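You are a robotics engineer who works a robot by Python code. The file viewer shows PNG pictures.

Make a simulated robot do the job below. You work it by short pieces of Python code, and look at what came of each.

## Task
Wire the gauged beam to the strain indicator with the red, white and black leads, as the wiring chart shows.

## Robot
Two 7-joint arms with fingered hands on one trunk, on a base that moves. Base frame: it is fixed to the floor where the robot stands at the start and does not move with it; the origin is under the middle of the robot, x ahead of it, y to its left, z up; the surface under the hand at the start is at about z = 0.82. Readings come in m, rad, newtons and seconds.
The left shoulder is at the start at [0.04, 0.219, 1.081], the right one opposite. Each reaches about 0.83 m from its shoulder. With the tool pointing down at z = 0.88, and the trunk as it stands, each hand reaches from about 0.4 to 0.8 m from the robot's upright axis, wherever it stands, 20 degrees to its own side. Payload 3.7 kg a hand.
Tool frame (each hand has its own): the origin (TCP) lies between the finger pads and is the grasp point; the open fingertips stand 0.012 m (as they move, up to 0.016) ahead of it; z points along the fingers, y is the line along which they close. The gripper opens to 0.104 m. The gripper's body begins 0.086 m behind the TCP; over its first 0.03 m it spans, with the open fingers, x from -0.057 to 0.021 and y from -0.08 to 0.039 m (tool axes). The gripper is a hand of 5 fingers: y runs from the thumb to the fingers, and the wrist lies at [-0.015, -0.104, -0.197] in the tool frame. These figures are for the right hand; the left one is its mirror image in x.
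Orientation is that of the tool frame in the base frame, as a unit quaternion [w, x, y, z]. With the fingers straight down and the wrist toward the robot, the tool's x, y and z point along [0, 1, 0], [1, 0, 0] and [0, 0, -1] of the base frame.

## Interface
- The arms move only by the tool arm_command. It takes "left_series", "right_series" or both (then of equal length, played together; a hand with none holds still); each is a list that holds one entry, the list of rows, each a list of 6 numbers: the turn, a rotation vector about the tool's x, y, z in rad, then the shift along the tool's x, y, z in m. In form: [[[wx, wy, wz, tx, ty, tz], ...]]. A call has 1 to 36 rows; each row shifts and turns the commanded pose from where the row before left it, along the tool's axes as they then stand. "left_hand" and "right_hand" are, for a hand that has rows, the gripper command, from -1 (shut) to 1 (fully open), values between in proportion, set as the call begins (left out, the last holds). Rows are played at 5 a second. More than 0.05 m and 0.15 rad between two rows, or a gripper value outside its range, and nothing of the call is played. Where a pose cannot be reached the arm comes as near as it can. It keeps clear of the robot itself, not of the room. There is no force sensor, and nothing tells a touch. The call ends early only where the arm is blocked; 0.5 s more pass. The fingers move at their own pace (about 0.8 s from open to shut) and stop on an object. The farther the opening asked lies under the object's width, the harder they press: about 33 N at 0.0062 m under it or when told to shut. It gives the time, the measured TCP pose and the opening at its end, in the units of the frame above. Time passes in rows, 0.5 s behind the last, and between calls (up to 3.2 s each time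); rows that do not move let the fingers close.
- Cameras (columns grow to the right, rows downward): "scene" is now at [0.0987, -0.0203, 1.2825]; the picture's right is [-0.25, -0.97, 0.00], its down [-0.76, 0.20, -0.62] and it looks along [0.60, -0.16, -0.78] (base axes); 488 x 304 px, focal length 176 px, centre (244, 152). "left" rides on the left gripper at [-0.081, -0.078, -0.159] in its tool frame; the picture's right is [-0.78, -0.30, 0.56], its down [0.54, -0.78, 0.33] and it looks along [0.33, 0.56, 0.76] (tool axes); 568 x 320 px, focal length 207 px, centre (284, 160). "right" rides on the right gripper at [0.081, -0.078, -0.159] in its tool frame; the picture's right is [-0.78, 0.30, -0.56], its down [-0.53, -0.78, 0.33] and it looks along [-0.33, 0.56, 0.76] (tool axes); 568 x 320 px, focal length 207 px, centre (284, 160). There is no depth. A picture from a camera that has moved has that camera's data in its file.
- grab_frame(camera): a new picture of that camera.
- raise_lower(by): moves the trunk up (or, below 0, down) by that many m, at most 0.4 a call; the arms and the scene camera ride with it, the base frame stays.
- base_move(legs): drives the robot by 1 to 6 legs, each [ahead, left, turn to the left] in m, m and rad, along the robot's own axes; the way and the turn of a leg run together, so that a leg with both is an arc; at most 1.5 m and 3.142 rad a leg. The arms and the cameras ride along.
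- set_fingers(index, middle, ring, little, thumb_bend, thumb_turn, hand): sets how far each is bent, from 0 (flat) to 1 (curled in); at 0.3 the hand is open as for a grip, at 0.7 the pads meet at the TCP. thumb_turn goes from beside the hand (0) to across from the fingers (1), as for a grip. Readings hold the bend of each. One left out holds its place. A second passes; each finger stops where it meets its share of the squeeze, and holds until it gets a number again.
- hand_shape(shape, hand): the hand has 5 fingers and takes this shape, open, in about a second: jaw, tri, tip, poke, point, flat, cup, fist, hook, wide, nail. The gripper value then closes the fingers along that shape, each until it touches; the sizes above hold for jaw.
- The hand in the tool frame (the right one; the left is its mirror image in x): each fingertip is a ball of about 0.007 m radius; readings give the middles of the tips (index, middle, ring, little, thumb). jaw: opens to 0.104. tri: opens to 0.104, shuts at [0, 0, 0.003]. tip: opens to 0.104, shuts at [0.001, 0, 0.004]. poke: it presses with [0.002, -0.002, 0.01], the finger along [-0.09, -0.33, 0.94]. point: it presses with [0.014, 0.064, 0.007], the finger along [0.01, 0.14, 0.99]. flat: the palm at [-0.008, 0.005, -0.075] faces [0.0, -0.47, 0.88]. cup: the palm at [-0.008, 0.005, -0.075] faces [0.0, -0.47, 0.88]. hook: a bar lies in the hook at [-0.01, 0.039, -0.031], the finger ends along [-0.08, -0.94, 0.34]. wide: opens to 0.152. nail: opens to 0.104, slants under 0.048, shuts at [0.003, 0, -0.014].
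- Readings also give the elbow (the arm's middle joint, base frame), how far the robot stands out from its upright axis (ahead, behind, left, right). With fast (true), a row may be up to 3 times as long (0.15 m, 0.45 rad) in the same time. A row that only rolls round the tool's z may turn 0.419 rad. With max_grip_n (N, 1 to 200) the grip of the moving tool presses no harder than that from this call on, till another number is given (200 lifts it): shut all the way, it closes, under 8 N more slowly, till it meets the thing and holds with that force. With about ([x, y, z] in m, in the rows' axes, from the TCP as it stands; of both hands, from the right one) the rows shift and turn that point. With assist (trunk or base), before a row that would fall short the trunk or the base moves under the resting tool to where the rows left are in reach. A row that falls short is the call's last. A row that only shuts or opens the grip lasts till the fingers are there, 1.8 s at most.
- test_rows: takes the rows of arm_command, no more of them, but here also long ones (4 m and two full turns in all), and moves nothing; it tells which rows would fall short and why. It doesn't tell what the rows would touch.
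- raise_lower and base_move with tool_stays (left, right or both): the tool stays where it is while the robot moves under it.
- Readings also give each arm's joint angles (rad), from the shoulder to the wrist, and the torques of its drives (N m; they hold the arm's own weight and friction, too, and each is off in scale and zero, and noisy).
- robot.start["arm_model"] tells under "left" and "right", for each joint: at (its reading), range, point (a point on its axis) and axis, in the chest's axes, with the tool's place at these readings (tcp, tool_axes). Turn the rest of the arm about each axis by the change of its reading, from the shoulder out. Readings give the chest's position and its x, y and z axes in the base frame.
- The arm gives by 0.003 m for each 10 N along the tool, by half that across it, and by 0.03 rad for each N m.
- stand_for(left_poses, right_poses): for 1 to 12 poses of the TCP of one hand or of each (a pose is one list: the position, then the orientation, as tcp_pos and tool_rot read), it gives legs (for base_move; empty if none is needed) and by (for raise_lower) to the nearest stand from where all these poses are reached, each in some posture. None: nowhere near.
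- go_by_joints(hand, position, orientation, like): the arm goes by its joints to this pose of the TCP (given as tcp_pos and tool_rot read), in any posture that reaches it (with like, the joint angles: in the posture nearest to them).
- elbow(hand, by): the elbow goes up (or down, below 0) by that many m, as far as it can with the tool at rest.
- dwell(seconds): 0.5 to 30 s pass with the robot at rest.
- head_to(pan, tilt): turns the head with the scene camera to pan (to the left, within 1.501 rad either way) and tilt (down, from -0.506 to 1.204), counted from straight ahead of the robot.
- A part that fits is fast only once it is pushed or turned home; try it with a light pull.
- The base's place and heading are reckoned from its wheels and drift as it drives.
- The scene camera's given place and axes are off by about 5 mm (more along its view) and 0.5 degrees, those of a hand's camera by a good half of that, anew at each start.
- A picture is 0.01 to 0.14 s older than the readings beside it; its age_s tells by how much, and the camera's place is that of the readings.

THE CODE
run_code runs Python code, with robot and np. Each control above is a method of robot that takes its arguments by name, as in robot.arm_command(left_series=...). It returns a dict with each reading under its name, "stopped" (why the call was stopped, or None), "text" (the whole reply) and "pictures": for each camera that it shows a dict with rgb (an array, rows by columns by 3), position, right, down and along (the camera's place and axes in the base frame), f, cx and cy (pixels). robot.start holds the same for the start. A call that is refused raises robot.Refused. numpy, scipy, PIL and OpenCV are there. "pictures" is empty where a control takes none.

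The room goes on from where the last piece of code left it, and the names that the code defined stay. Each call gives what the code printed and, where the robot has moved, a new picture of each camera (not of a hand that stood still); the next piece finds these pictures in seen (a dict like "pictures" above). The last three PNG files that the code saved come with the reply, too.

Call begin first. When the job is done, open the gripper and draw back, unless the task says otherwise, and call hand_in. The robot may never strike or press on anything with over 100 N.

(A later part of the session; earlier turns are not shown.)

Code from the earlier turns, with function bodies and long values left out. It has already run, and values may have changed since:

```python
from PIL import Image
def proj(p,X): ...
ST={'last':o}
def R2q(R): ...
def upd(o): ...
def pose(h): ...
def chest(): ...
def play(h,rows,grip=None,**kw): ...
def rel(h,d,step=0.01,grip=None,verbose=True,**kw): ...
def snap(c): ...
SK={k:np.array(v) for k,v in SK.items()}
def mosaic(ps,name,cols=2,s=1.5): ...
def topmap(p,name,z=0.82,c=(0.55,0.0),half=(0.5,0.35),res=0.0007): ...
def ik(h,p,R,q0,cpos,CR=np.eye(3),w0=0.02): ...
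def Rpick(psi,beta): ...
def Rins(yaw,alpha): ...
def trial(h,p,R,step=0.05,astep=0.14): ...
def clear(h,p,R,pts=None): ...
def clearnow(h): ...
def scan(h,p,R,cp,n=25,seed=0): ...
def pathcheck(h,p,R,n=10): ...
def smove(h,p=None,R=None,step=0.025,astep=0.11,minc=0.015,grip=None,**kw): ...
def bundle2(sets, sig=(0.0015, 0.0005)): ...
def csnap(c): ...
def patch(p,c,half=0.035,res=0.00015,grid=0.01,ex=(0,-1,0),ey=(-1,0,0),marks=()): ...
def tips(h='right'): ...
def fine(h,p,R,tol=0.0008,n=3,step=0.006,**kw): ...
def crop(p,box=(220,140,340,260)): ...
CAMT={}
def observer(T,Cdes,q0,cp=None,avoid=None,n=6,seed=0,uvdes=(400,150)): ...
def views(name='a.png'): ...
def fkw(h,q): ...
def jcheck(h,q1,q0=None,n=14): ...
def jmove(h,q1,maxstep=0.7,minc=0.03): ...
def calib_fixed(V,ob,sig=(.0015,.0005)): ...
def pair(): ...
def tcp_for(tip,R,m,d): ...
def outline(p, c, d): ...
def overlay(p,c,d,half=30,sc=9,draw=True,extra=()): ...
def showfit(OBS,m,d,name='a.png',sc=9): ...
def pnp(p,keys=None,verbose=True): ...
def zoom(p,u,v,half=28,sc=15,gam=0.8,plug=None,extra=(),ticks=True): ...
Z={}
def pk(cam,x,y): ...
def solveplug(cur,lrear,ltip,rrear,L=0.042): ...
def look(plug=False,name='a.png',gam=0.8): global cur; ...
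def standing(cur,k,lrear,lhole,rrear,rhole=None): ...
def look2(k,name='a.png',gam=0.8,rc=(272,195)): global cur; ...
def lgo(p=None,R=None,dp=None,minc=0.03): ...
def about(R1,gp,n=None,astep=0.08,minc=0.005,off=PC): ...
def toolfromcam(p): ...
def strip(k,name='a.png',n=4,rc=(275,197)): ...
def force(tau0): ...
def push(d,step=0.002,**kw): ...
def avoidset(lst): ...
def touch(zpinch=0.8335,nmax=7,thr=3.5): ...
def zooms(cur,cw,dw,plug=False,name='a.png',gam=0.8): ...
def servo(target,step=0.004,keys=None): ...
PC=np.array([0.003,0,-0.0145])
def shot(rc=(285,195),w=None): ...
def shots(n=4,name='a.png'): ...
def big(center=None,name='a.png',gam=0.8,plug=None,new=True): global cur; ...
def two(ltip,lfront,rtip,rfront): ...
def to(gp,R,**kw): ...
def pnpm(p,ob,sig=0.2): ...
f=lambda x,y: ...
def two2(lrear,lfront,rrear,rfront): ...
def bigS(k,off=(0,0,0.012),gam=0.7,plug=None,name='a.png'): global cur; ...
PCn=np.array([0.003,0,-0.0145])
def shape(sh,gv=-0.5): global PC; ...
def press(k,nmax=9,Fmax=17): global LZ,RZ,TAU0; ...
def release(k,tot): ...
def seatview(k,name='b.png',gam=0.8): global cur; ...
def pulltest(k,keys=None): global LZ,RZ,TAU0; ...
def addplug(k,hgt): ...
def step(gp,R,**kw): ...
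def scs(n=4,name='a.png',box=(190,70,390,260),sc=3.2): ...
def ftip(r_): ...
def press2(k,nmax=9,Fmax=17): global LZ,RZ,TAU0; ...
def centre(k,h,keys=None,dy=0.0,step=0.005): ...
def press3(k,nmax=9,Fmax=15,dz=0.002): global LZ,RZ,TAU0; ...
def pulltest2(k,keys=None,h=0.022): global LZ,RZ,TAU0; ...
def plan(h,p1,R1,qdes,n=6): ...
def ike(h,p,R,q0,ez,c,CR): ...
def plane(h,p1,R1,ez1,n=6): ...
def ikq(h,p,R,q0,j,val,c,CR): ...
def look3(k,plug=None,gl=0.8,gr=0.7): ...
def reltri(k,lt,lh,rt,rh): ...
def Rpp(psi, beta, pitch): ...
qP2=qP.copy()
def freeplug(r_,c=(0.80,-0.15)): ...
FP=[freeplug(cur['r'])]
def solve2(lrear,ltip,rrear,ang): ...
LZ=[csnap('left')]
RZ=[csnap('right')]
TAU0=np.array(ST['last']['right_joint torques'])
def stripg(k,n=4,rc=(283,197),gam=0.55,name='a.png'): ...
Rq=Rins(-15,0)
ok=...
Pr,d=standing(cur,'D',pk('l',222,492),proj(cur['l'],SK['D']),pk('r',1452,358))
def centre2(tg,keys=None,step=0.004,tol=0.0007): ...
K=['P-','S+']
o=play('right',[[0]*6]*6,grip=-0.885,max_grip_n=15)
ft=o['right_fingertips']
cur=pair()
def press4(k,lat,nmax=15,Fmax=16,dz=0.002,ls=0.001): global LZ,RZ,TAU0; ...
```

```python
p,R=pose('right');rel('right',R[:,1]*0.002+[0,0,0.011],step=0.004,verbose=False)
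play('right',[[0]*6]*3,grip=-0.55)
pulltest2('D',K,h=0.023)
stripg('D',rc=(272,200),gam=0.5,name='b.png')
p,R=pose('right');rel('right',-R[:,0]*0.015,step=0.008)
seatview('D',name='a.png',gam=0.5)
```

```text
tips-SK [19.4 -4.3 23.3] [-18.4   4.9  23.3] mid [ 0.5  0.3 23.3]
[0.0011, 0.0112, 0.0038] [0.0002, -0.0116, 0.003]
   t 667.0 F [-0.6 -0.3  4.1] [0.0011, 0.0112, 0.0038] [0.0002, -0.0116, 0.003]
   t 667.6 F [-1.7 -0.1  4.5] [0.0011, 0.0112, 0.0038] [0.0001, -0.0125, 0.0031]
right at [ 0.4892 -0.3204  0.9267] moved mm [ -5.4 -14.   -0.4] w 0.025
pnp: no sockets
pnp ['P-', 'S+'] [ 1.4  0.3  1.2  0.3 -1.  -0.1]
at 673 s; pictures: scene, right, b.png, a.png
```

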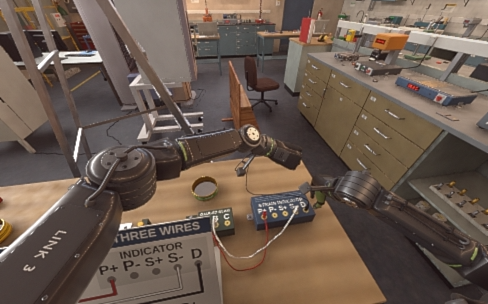

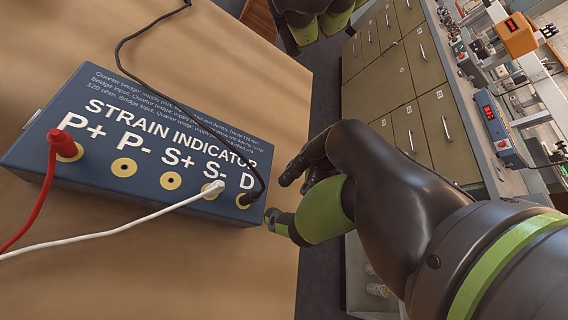

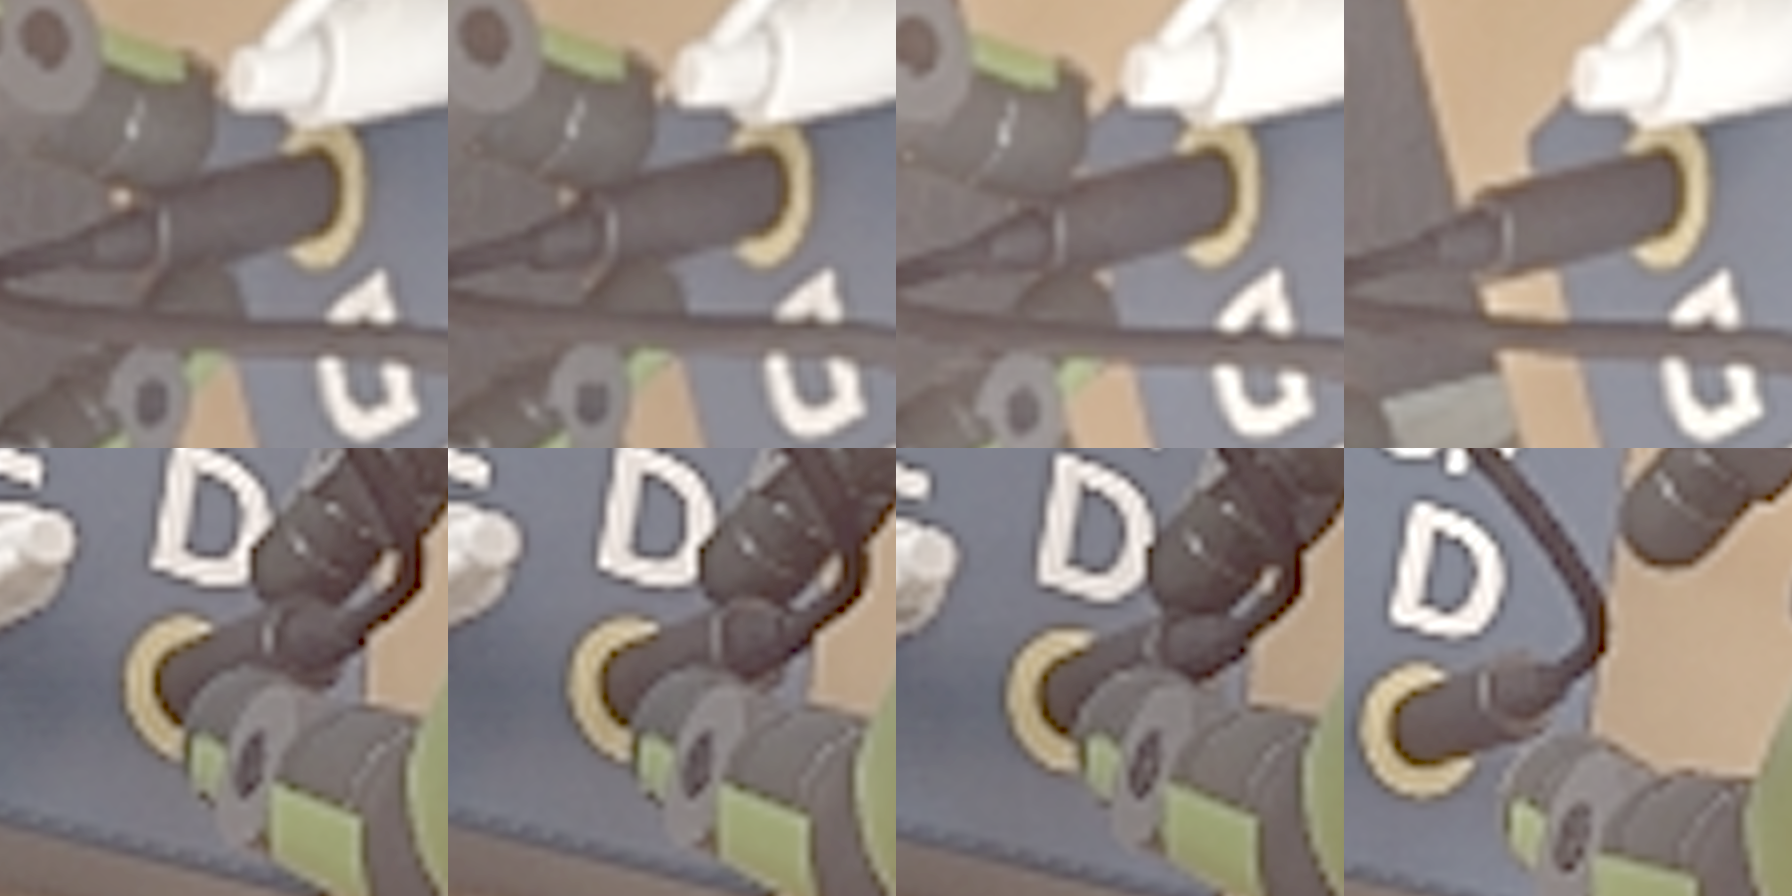

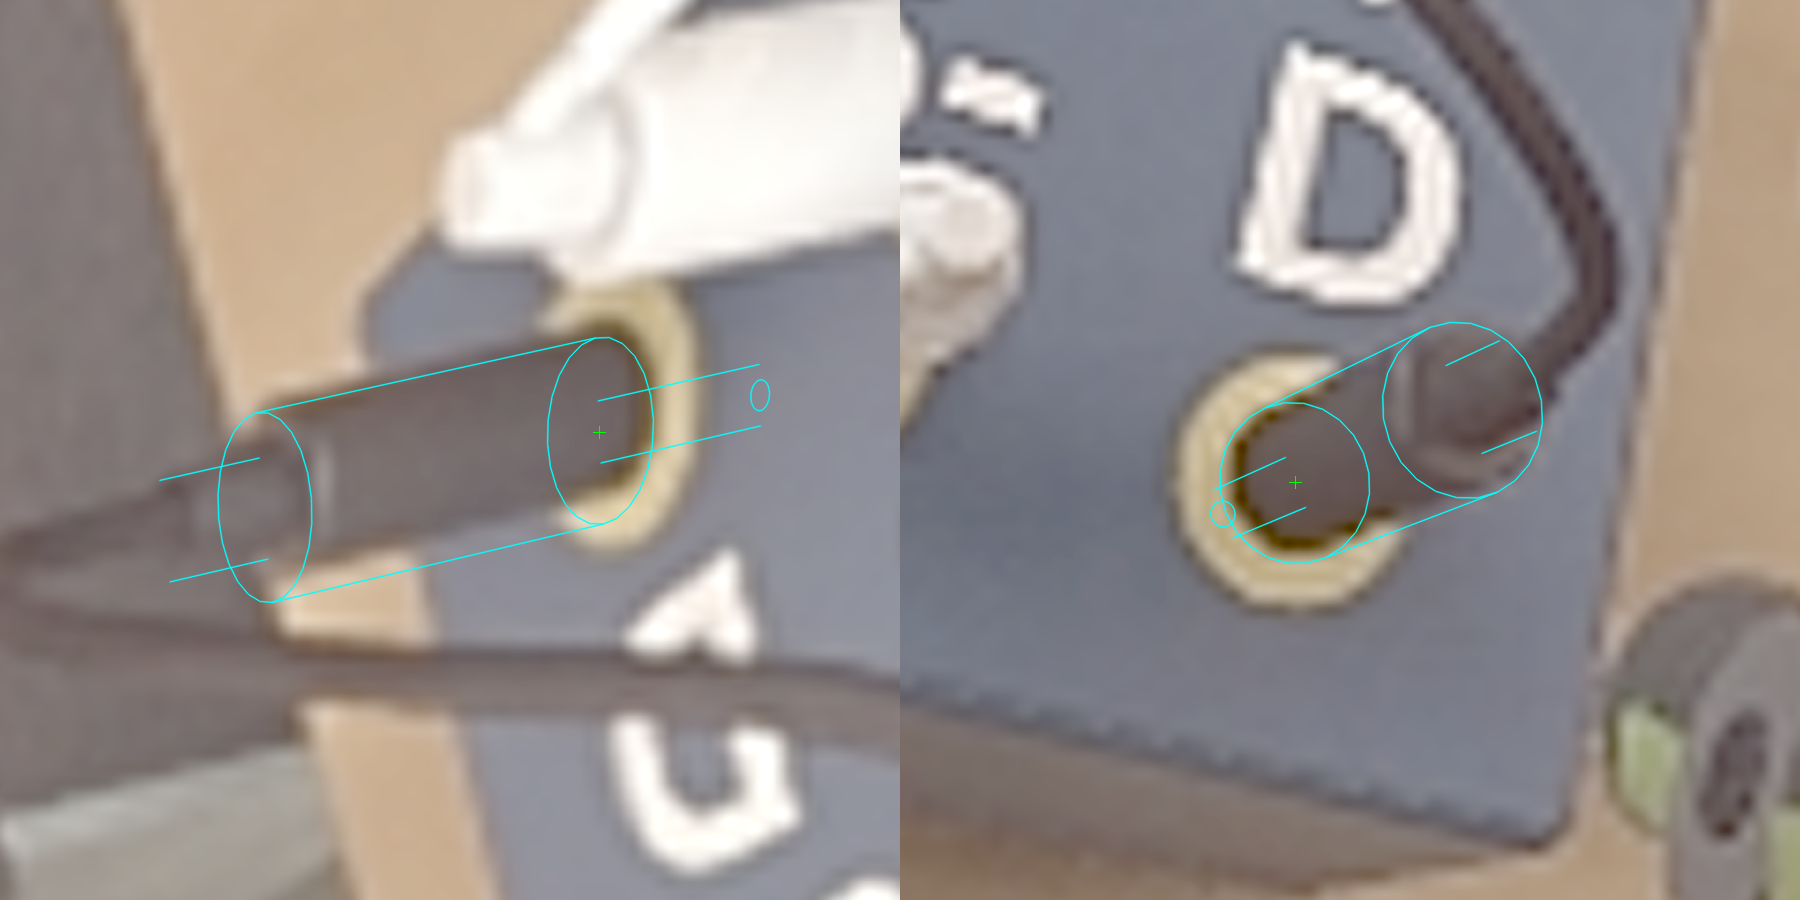

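```python
addplug('D',0.05)
ok=to([0.50,-0.37,1.0],Rins(-15,10))
ql=np.array(ST['last']['left_joint angles'])
for qq in (ql+(qP2-ql)*0.5,qP2):
    p,R,_=fkw('left',qq)
    o=upd(robot.go_by_joints(hand='left',position=list(map(float,p)),orientation=R2q(R),like=list(map(float,qq))))
    print(o['left_tcp_pos'],o['left_elbow'],clearnow('left')['chart'])
sc=snap('scene');topmap(sc,'a.png',z=0.826,c=(0.58,-0.1),half=(0.35,0.3),res=0.0005)
c,CR=chest()
for cz in (1.217,1.17):
    R=Rpick(-135,-20);p=np.array([0.82,-0.153,0.827])-R@PCn
    q,e,pts,mg=ik('right',p,R,np.array([1.0,0.2,-0.6,0.6,-0.5,-0.9,1.1]),np.array([c[0],c[1],cz]),CR);print('pick',cz,np.round(q,2),round(e,4),round(mg,2),{k:v for k,v in clear('right',p,R,pts).items() if v[0]<0.06})
for psi in (-10,5,20,35):
  for ez in (0.95,1.02,1.1):
    R=Rpick(psi,70);p=SK['C']+[0,0,0.022]-R@PCn
    q,e,mg=ike('right',p,R,np.array([0.1,0.3,-0.2,1.9,1.5,-0.8,-2.4]),ez,c,CR);pts=fkw('right',q)[2]
    print('ins',psi,ez,np.round(q,2),round(e,4),round(mg,2),'elb',np.round(pts[3],2),'cam',np.round(p+R@CAMT['right'][0],3),{k:v for k,v in clear('right',p,R,pts).items() if v[0]<0.04})
```

```text
right at [ 0.5016 -0.3729  1.0041] err mm [ 1.9 -1.8  0.7] ang 0.003 w 0.025 q [-0.175, 1.204, 0.342, 2.246, 1.016, -1.342, 0.841]
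[0.7104, -0.108, 1.1172] [0.4473, 0.2627, 1.2869] (0.122, 14)
[0.7027, 0.0616, 1.2454] [0.3809, 0.3815, 1.3437] (0.179, 14)
pick 1.217 [ 0.94 -0.05 -0.37  0.54 -0.22 -0.89  1.34] 0.0001 0.35 {'table': (0.008, 7)}
pick 1.17 [ 0.92 -0.02 -0.36  0.75 -0.18 -1.06  1.27] 0.0001 0.38 {'plugP+': (0.045, 20), 'table': (0.008, 7)}
ins -10 0.95 [-0.45 -0.38 -0.22  2.17  0.44 -0.71 -2.27] 0.0005 0.02 elb [ 0.03 -0.1   0.94] cam [ 0.329 -0.077  0.868] {'beam': (0.025, 8), 'plugA': (0.029, 7), 'plugB': (-0.001, 7), 'table': (0.024, 0)}
ins -10 1.02 [-0.46 -0.38 -0.22  2.17  0.44 -0.7  -2.27] 0.0042 0.02 elb [ 0.03 -0.1   0.94] cam [ 0.329 -0.077  0.868] {'beam': (0.025, 8), 'plugA': (0.029, 7), 'plugB': (-0.001, 7), 'table': (0.024, 0)}
ins -10 1.1 [-0.46 -0.38 -0.22  2.17  0.44 -0.7  -2.27] 0.0084 0.02 elb [ 0.03 -0.1   0.94] cam [ 0.329 -0.077  0.868] {'beam': (0.025, 8), 'plugA': (0.029, 7), 'plugB': (-0.001, 7), 'table': (0.024, 0)}
ins 5 0.95 [ 0.13  0.62 -0.89  2.16 -0.07 -0.49 -0.78] 0.0 0.35 elb [ 0.19 -0.39  0.95] cam [ 0.348 -0.121  0.868] {'beam': (0.024, 8), 'plugA': (0.036, 7), 'plugB': (0.006, 7), 'table': (0.024, 0)}
ins 5 1.02 [ 0.62  0.78 -1.47  2.16 -0.55 -0.64  0.01] 0.0 0.35 elb [ 0.28 -0.43  1.02] cam [ 0.348 -0.121  0.868] {'beam': (0.024, 8), 'plugA': (0.036, 7), 'plugB': (0.006, 7), 'table': (0.024, 0)}
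ins 5 1.1 [ 1.15  0.7  -2.08  2.16 -0.72 -0.89  0.51] 0.0 0.35 elb [ 0.37 -0.41  1.1 ] cam [ 0.348 -0.121  0.868] {'beam': (0.024, 8), 'plugA': (0.036, 7), 'plugB': (0.006, 7), 'table': (0.024, 0)}
ins 20 0.95 [ 0.09  0.62 -0.69  2.09  0.95 -0.46 -1.78] 0.0 0.43 elb [ 0.18 -0.39  0.95] cam [ 0.377 -0.158  0.868] {'beam': (0.026, 8), 'ind': (0.039, 4), 'plugB': (0.013, 7), 'table': (0.024, 0)}
ins 20 1.02 [ 0.51  0.84 -1.23  2.09  0.07 -0.22 -0.65] 0.0 0.43 elb [ 0.26 -0.44  1.02] cam [ 0.377 -0.158  0.868] {'beam': (0.026, 8), 'ind': (0.039, 4), 'plugB': (0.013, 7), 'table': (0.024, 0)}
ins 20 1.1 [ 1.08  0.84 -1.91  2.09 -0.91 -0.42  0.58] 0.0 0.43 elb [ 0.34 -0.44  1.1 ] cam [ 0.377 -0.158  0.868] {'beam': (0.026, 8), 'ind': (0.039, 4), 'plugB': (0.013, 7), 'table': (0.024, 0)}
ins 35 0.95 [ 0.15  0.6  -0.59  1.96  1.53 -0.71 -2.34] 0.0 0.55 elb [ 0.2  -0.39  0.95] cam [ 0.415 -0.186  0.868] {'beam': (0.027, 8), 'ind': (0.03, 4), 'plugP+': (0.017, 3), 'plugB': (0.02, 7), 'table': (0.024, 0)}
ins 35 1.02 [ 0.5   0.84 -1.1   1.96  1.84 -0.33 -2.43] 0.0 0.55 elb [ 0.26 -0.44  1.02] cam [ 0.415 -0.186  0.868] {'beam': (0.027, 8), 'ind': (0.03, 4), 'plugP+': (0.017, 3), 'plugB': (0.02, 7), 'table': (0.024, 0)}
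ins 35 1.1 [ 0.83  0.9  -1.51  1.97  2.52 -0.13 -2.98] 0.0078 0.02 elb [ 0.3  -0.46  1.07] cam [ 0.415 -0.186  0.868] {'beam': (0.027, 8), 'ind': (0.03, 4), 'plugP+': (0.017, 3), 'plugB': (0.02, 7), 'table': (0.024, 0)}
at 677 s; pictures: scene, right, left, a.png
```

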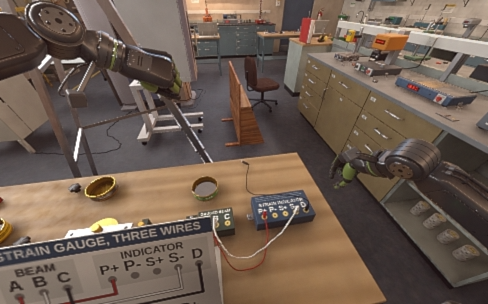

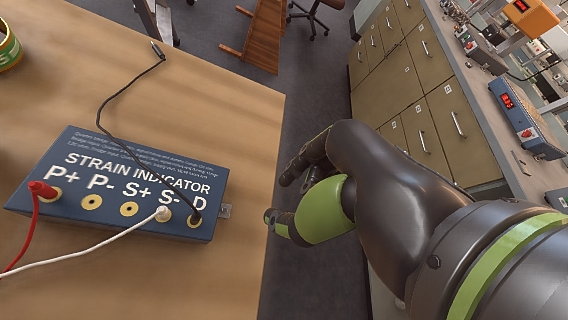

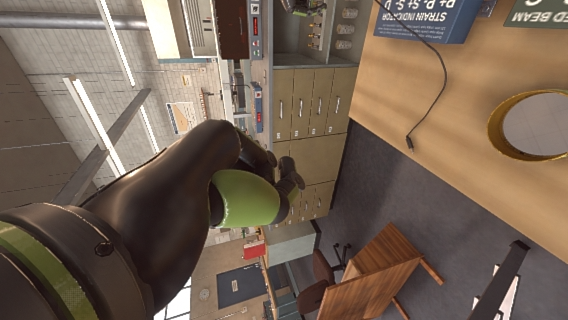

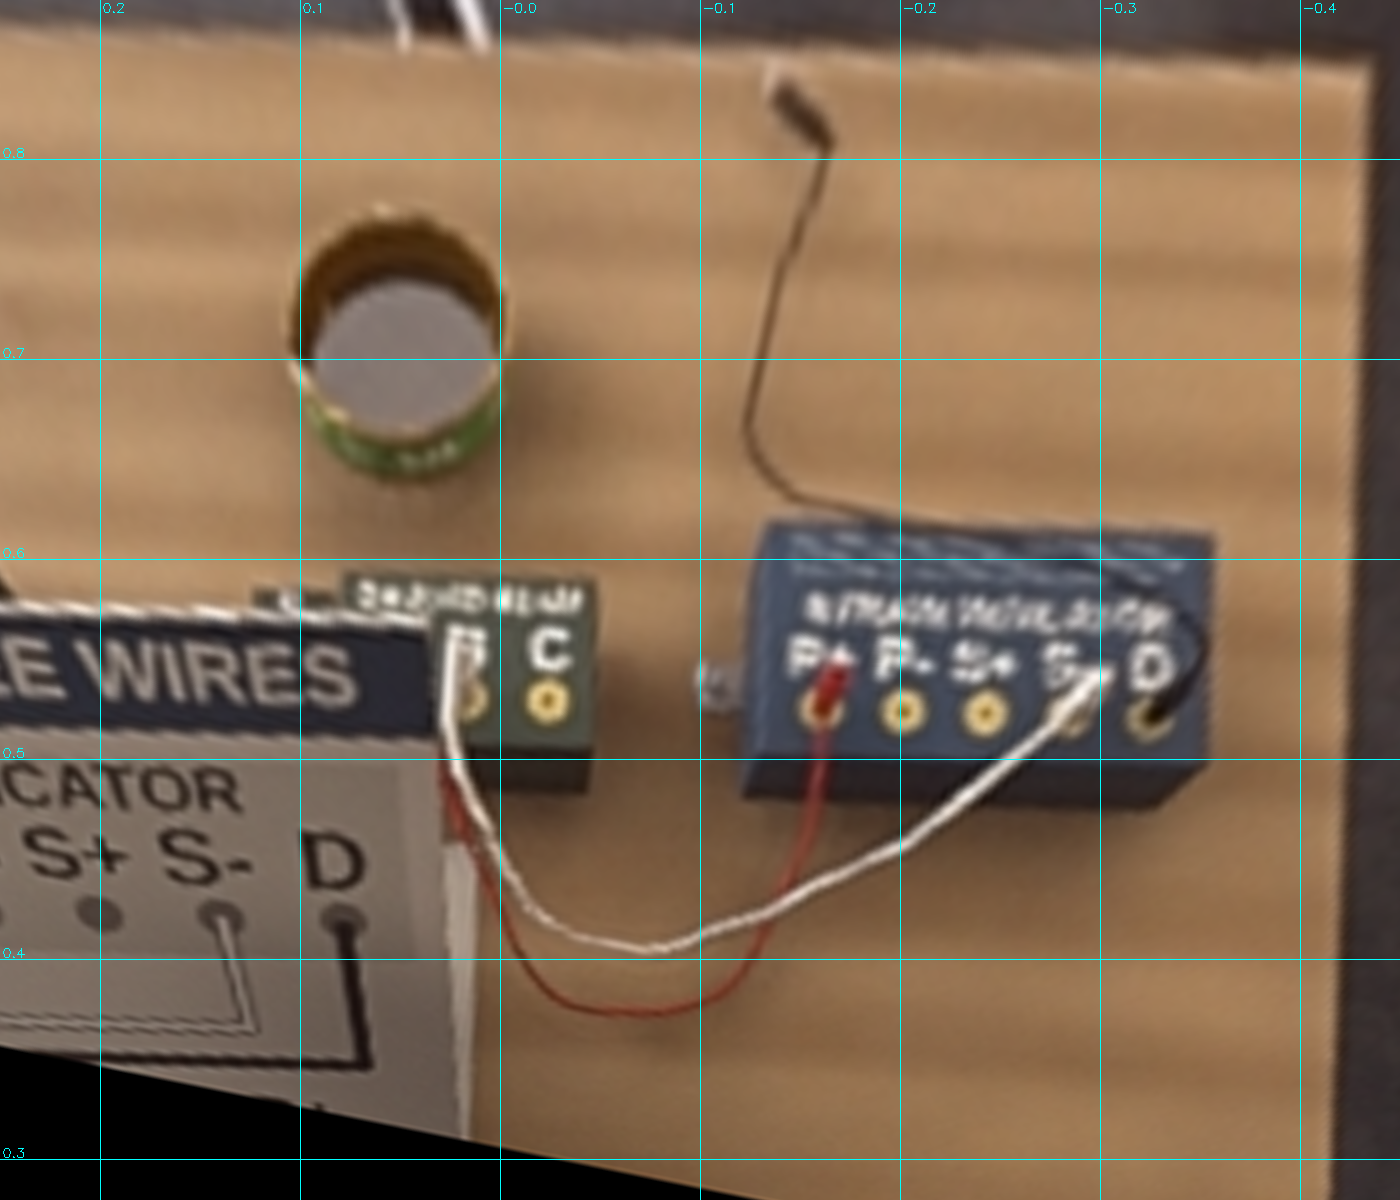

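```python
shape('nail',-0.55)
ok=to([0.68,-0.27,1.02],Rpick(-120,-15))
if ok: ok=to([0.805,-0.165,0.885],Rpick(-135,-22))
r_=csnap('right');rv2=r_;l_=csnap('left')
Image.fromarray(np.hstack([patch(r_,[0.82,-0.152,0.826],half=0.05,res=0.000125),patch(l_,[0.82,-0.152,0.826],half=0.05,res=0.000125)])).save('a.png')
print(ST['last']['chest position'])
```

```text
right at [ 0.6802 -0.2671  1.0036] err mm [-0.2  2.2 -1.6] ang 0.0056 w 0.0236 q [0.822, 0.677, -0.539, 1.761, 0.548, -1.581, 1.11]
right at [ 0.8086 -0.1661  0.8703] err mm [ 1.7 -3.  -0.1] ang 0.0077 w 0.0236 q [0.93, 0.182, -0.712, 0.946, 0.112, -1.14, 1.443]
[0.1019, -0.0001, 1.2141]
at 686 s; pictures: scene, right, a.png
```

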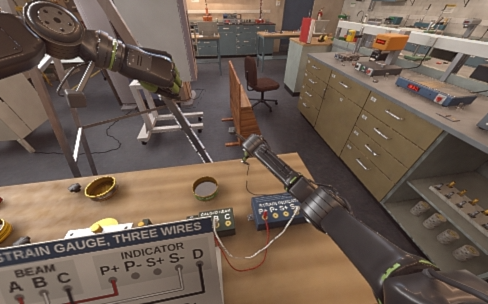

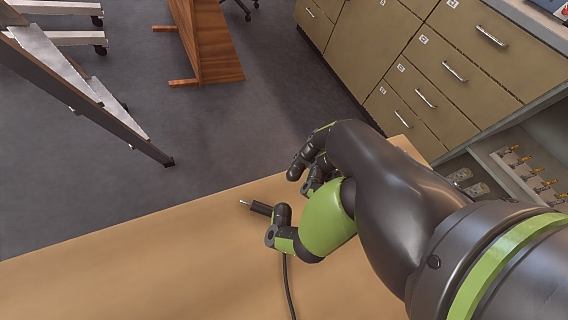

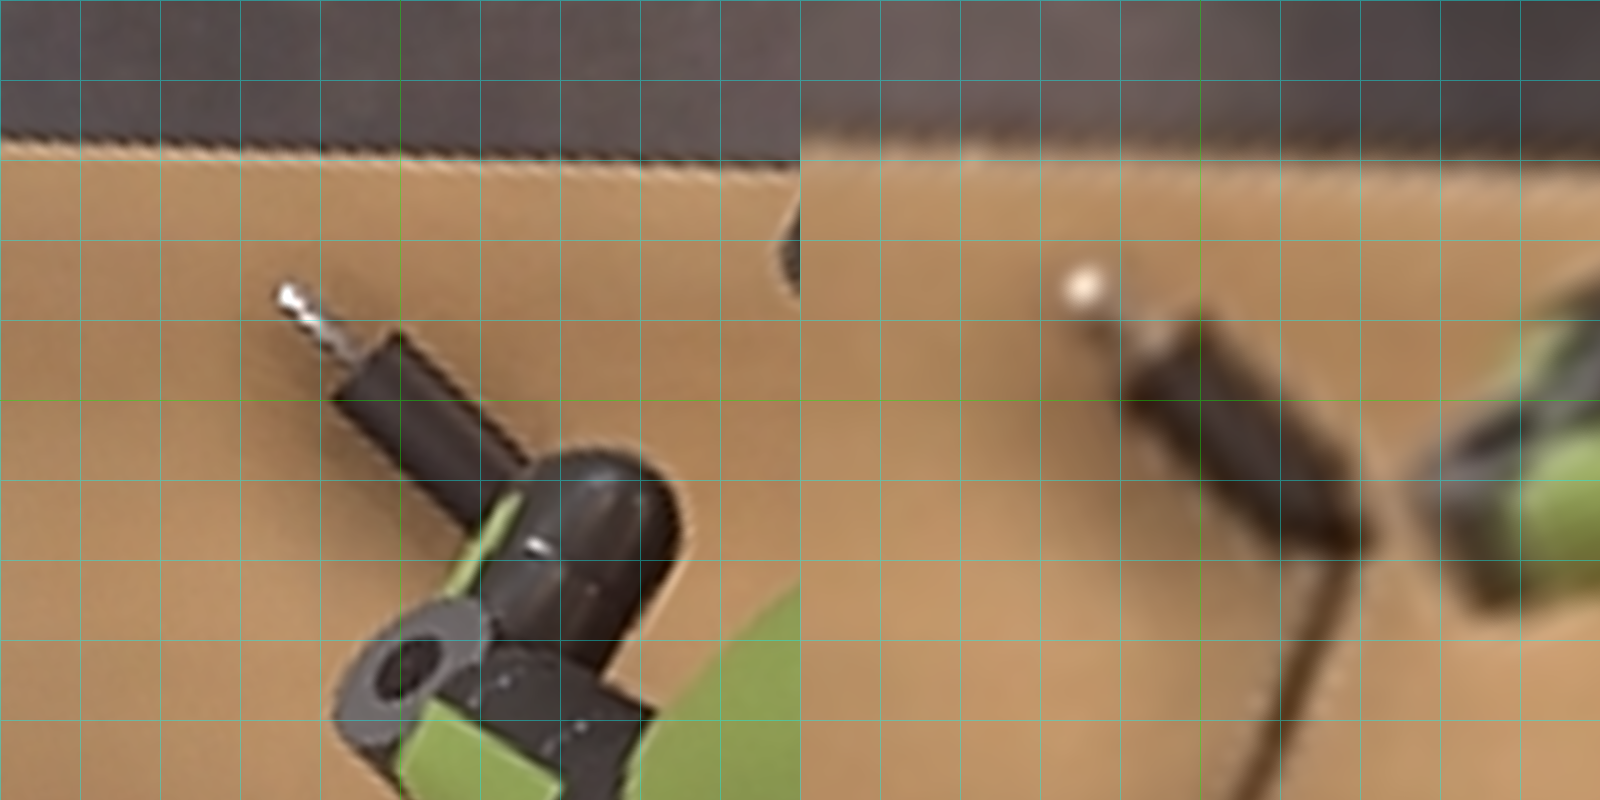

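```python
az=45.5;u=np.array([np.cos(np.radians(az)),np.sin(np.radians(az)),0])
pl=(np.array([0.8148,-0.1575,0.826]),u);G=pl[0]-u*0.001+[0,0,0.001];Rp=Rpick(az-180,-23)
trial('right',G-[0,0,0.004]-Rp@PC,Rp)
ok=to(G+[0,0,0.018],Rp,minc=0.004,step=0.012)
r_=csnap('right');p,R=pose('right');print(p+R@PC)
a,Z['r']=zoom(r_,*proj(r_,pl[0]),half=40,sc=11,plug=pl,gam=0.6)
Image.fromarray(a).save('a.png')
```

```text
every row is in reach
right fingertips at the last pose, as now bent (base frame): [[0.827, -0.17, 0.823], [0.794, -0.171, 0.849], [0.779, -0.182, 0.85], [0.769, -0.19, 0.852], [0.798, -0.143, 0.824]]
right at [ 0.8159 -0.1545  0.829 ] err mm [-0.2  1.6 -1.5] ang 0.0046 w 0.0236 q [0.923, 0.122, -0.717, 0.778, 0.079, -0.983, 1.473]
   near: {'table': (0.023, 7)}
[ 0.8139 -0.1566  0.8435]
at 687 s; pictures: scene, right, a.png
```

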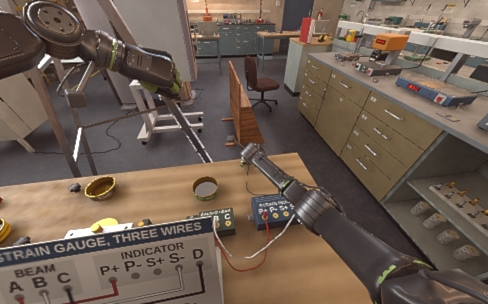

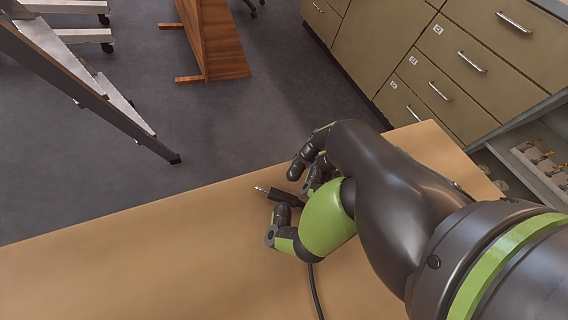

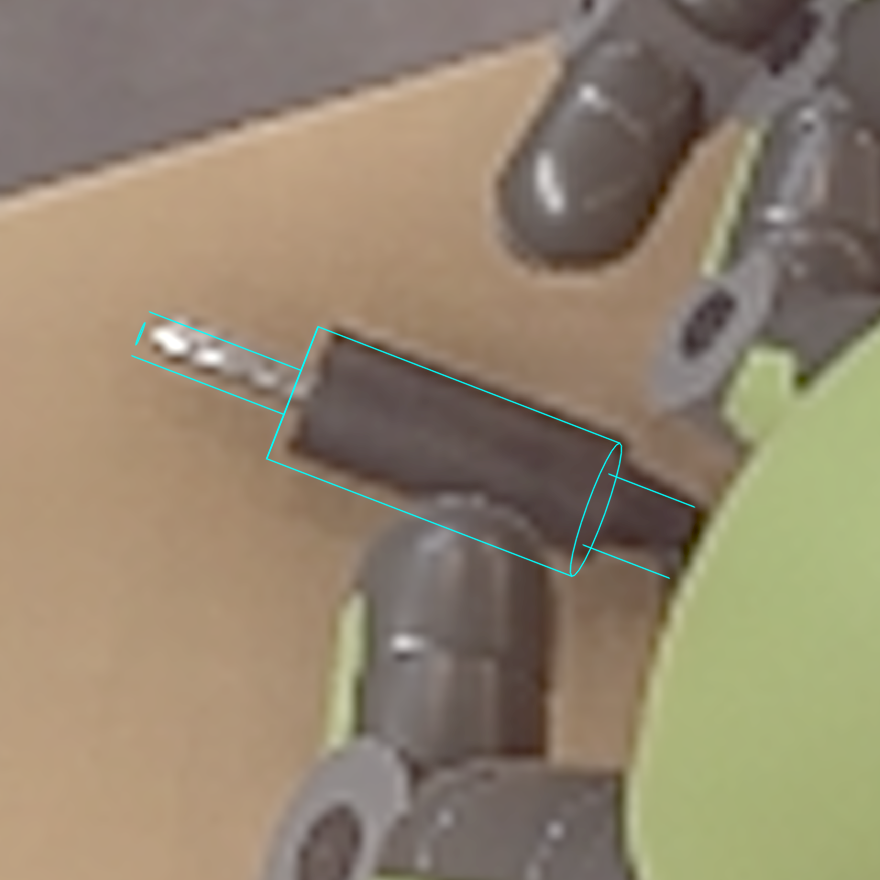

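```python
p,R=pose('right');g=p+R@PC;d=G-g-u*0.0012+R[:,1]*0.0008
rel('right',[d[0],d[1],-0.006],step=0.004)
touch(zpinch=0.832,nmax=6,thr=3.0)
IM=[];shot(rc=(285,195))
rel('right',[0,0,0.0003],verbose=False)
o=play('right',[[0]*6]*19,grip=-1,max_grip_n=5)
shot(rc=(285,195))
ft=o['right_fingertips']
if ft[0][1]-ft[4][1]>0.019:
    rel('right',[0,0,0.009],step=0.004);shot(rc=(285,195))
    o=play('right',[[0]*6]*3,grip=-1,max_grip_n=7)
    rel('right',[-0.006,0.002,0.02],step=0.007);shot(rc=(285,195))
mosaic([zoom(a[2],285,192,30,10,gam=0.6)[0] for a in IM[-4:]],'a.png',2,1)
```

```text
right at [ 0.8172 -0.1577  0.8242] moved mm [ 1.3 -3.2 -4.8] w 0.0236
  touch 0 pinch [ 0.8144 -0.1596  0.8294] F [-0.  -0.1 -0.2]
  touch 1 pinch [ 0.8139 -0.1596  0.829 ] F [-0.2  0.1 -0. ]
  touch 2 pinch [ 0.8146 -0.1608  0.8279] F [ 0.7  0.6 -1.8]
  touch 3 pinch [ 0.8142 -0.1606  0.8276] F [ 0.7  0.3 -4.1]
t 690.6 w 0.0235 [0.0031, 0.0185, -0.0136] [0.0028, -0.0198, -0.0161]
t 695.6 w 0.0068 [0.0048, 0.0095, -0.0134] [0.0024, -0.0131, -0.016]
right at [ 0.8147 -0.1591  0.821 ] moved mm [-0.6 -0.5  7.4] w 0.0077
t 696.7 w 0.0077 [0.0048, 0.0095, -0.0134] [0.003, -0.0131, -0.0154]
right at [ 0.8078 -0.1562  0.8411] moved mm [-6.4  1.5 20.7] w 0.0078
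t 698.3 w 0.0078 [0.0048, 0.0095, -0.0134] [0.003, -0.0131, -0.0154]
at 698 s; pictures: scene, right, a.png
```

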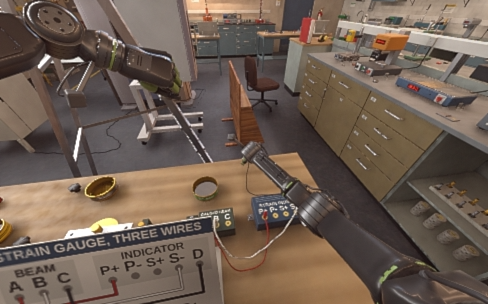

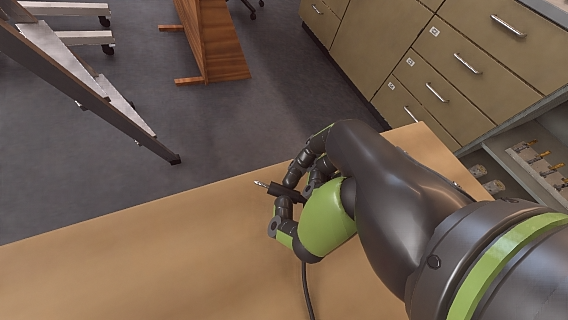

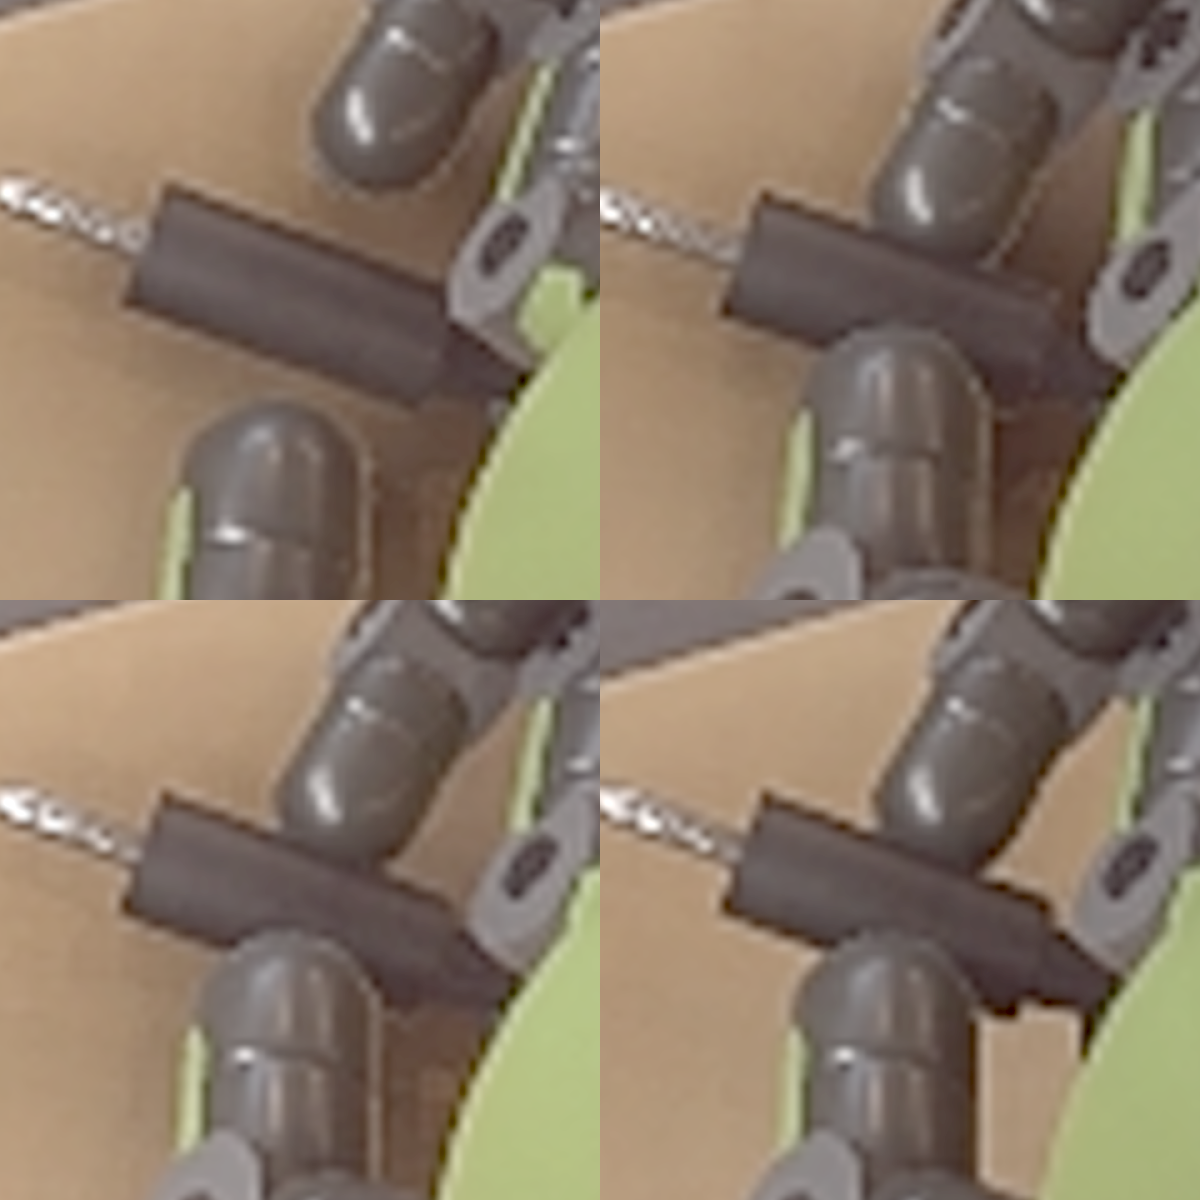

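```python
upd(robot.head_to(pan=-0.1,tilt=0.85));SC=[snap('scene')]
ok=step([0.76,-0.135,0.95],Rpick(-110,-15),step=0.015,astep=0.08)
if ok: ok=step([0.68,-0.10,1.01],Rpick(-70,5),step=0.015,astep=0.08)
scs(3,box=(180,80,380,270))
mosaic([zoom(a[2],285,192,30,10,gam=0.6)[0] for a in IM[-3:]],'b.png',3,1)
```

```text
right at [ 0.76   -0.1373  0.934 ] err mm [-0.3 -3.1 -1.2] ang 0.0139 w 0.0073 q [0.935, 0.333, -0.73, 1.311, 0.419, -1.292, 1.009]
t 701.6 w 0.0073 [0.003, 0.0105, -0.0141] [0.003, -0.0131, -0.0154]
right at [ 0.6834 -0.1013  0.9943] err mm [ 1.9  2.7 -1.5] ang 0.0077 w 0.0073 q [1.063, 0.424, -0.88, 1.609, 0.684, -1.482, 0.466]
t 704.2 w 0.0073 [0.003, 0.0105, -0.0141] [0.003, -0.0131, -0.0154]
at 704 s; pictures: scene, right, a.png, b.png
```

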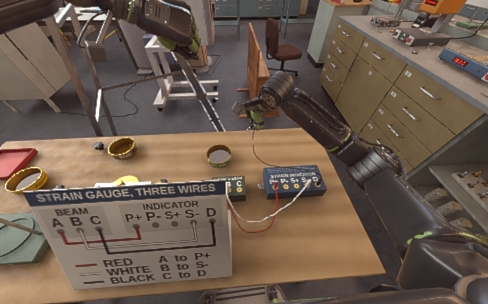

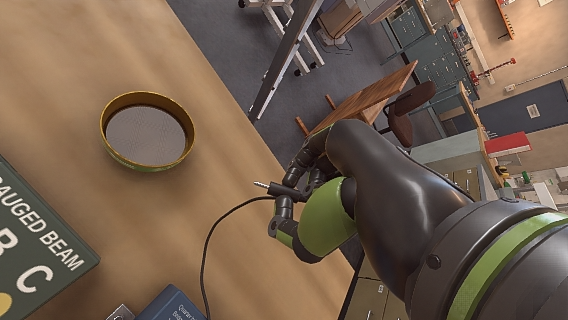

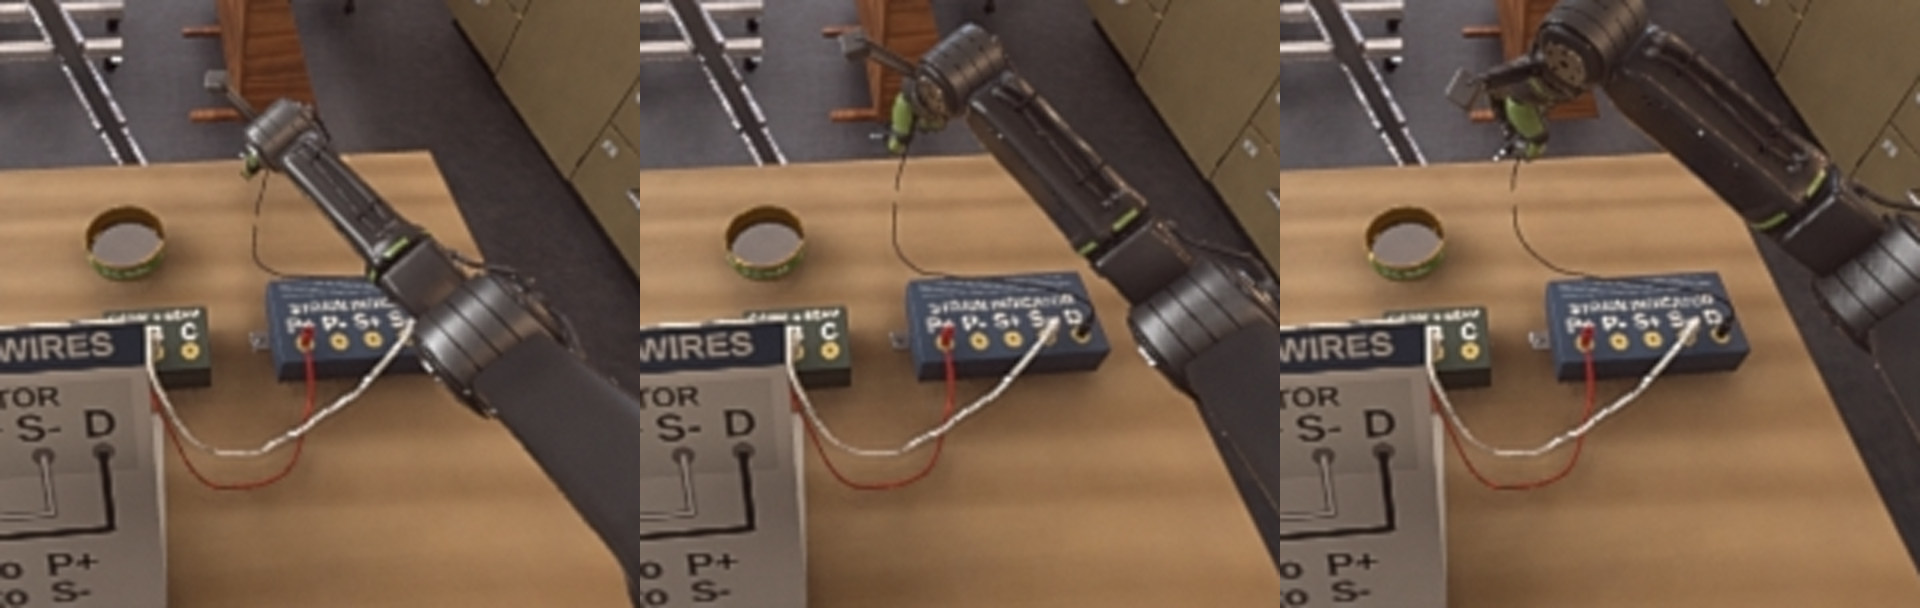

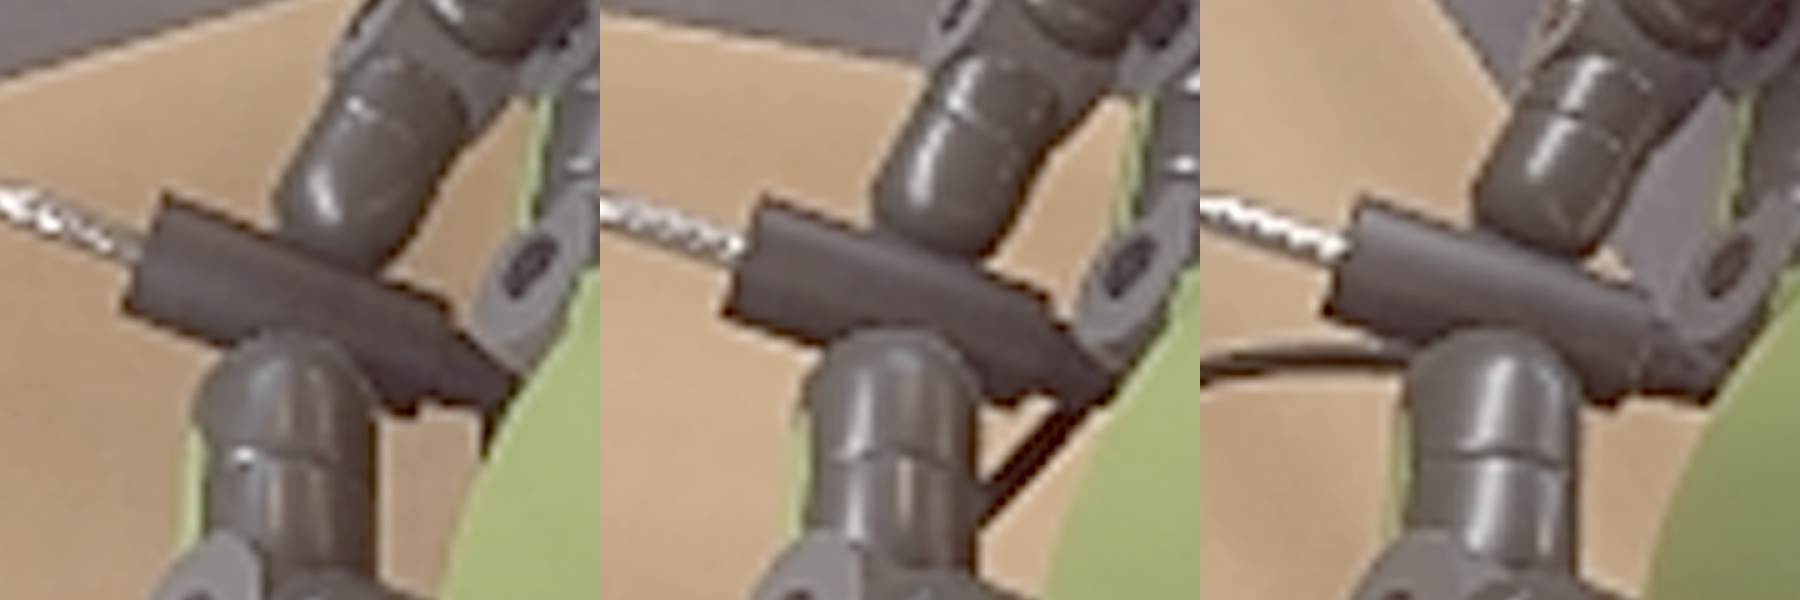

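```python
ok=step([0.615,-0.075,0.98],Rpick(-30,15),step=0.015,astep=0.08)
if ok: ok=step([0.555,-0.045,0.96],Rpick(0,35),step=0.012,astep=0.08)
scs(3,box=(180,80,380,270))
mosaic([zoom(a[2],285,192,30,10,gam=0.6)[0] for a in IM[-3:]],'b.png',3,1)
print(ST['last']['right_elbow'])
for psi in (10,15,22):
    R=Rpick(psi,67);w,q=pathcheck('right',SK['C']+[0,0,0.024]-R@PC,R);print(psi,np.round(q,2),{k:v for k,v in w.items() if v[0]<0.04});trial('right',SK['C']+[0,0,0.02]-R@PC,R)
```

```text
right at [ 0.6194 -0.0795  0.9696] err mm [-1.4 -1.2  2.8] ang 0.006 w 0.0073 q [0.969, 0.574, -0.937, 1.836, 0.935, -1.264, -0.127]
t 706.7 w 0.0073 [0.003, 0.0105, -0.0141] [0.003, -0.0131, -0.0154]
right at [ 0.5668 -0.0437  0.9496] err mm [ 1.   1.3 -0.2] ang 0.0029 w 0.0073 q [0.881, 0.689, -1.073, 2.072, 0.871, -0.991, -0.548]
t 709.1 w 0.0073 [0.003, 0.0105, -0.0141] [0.003, -0.0131, -0.0154]
[0.3404, -0.4079, 1.0575]
10 [ 0.33  0.75 -1.06  2.16  0.01 -0.46 -0.64] {'beam': (0.027, 8), 'plugA': (0.037, 7), 'plugB': (0.009, 7), 'table': (0.035, 0)}
every row is in reach
right fingertips at the last pose, as now bent (base frame): [[0.501, -0.019, 0.889], [0.471, -0.038, 0.916], [0.472, -0.04, 0.934], [0.471, -0.041, 0.947], [0.504, -0.042, 0.89]]
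15 [ 0.4   0.79 -1.1   2.13  0.17 -0.37 -0.76] {'beam': (0.028, 8), 'plugB': (0.011, 7), 'table': (0.035, 0)}
every row is in reach
right fingertips at the last pose, as now bent (base frame): [[0.5, -0.019, 0.889], [0.472, -0.041, 0.916], [0.473, -0.043, 0.934], [0.472, -0.044, 0.947], [0.505, -0.042, 0.89]]
22 [ 0.55  0.85 -1.23  2.09  0.44 -0.24 -0.95] {'beam': (0.029, 8), 'plugB': (0.013, 7), 'table': (0.035, 0)}
every row is in reach
right fingertips at the last pose, as now bent (base frame): [[0.499, -0.02, 0.889], [0.474, -0.044, 0.916], [0.475, -0.046, 0.934], [0.474, -0.048, 0.947], [0.507, -0.041, 0.89]]
at 709 s; pictures: scene, right, a.png, b.png
```

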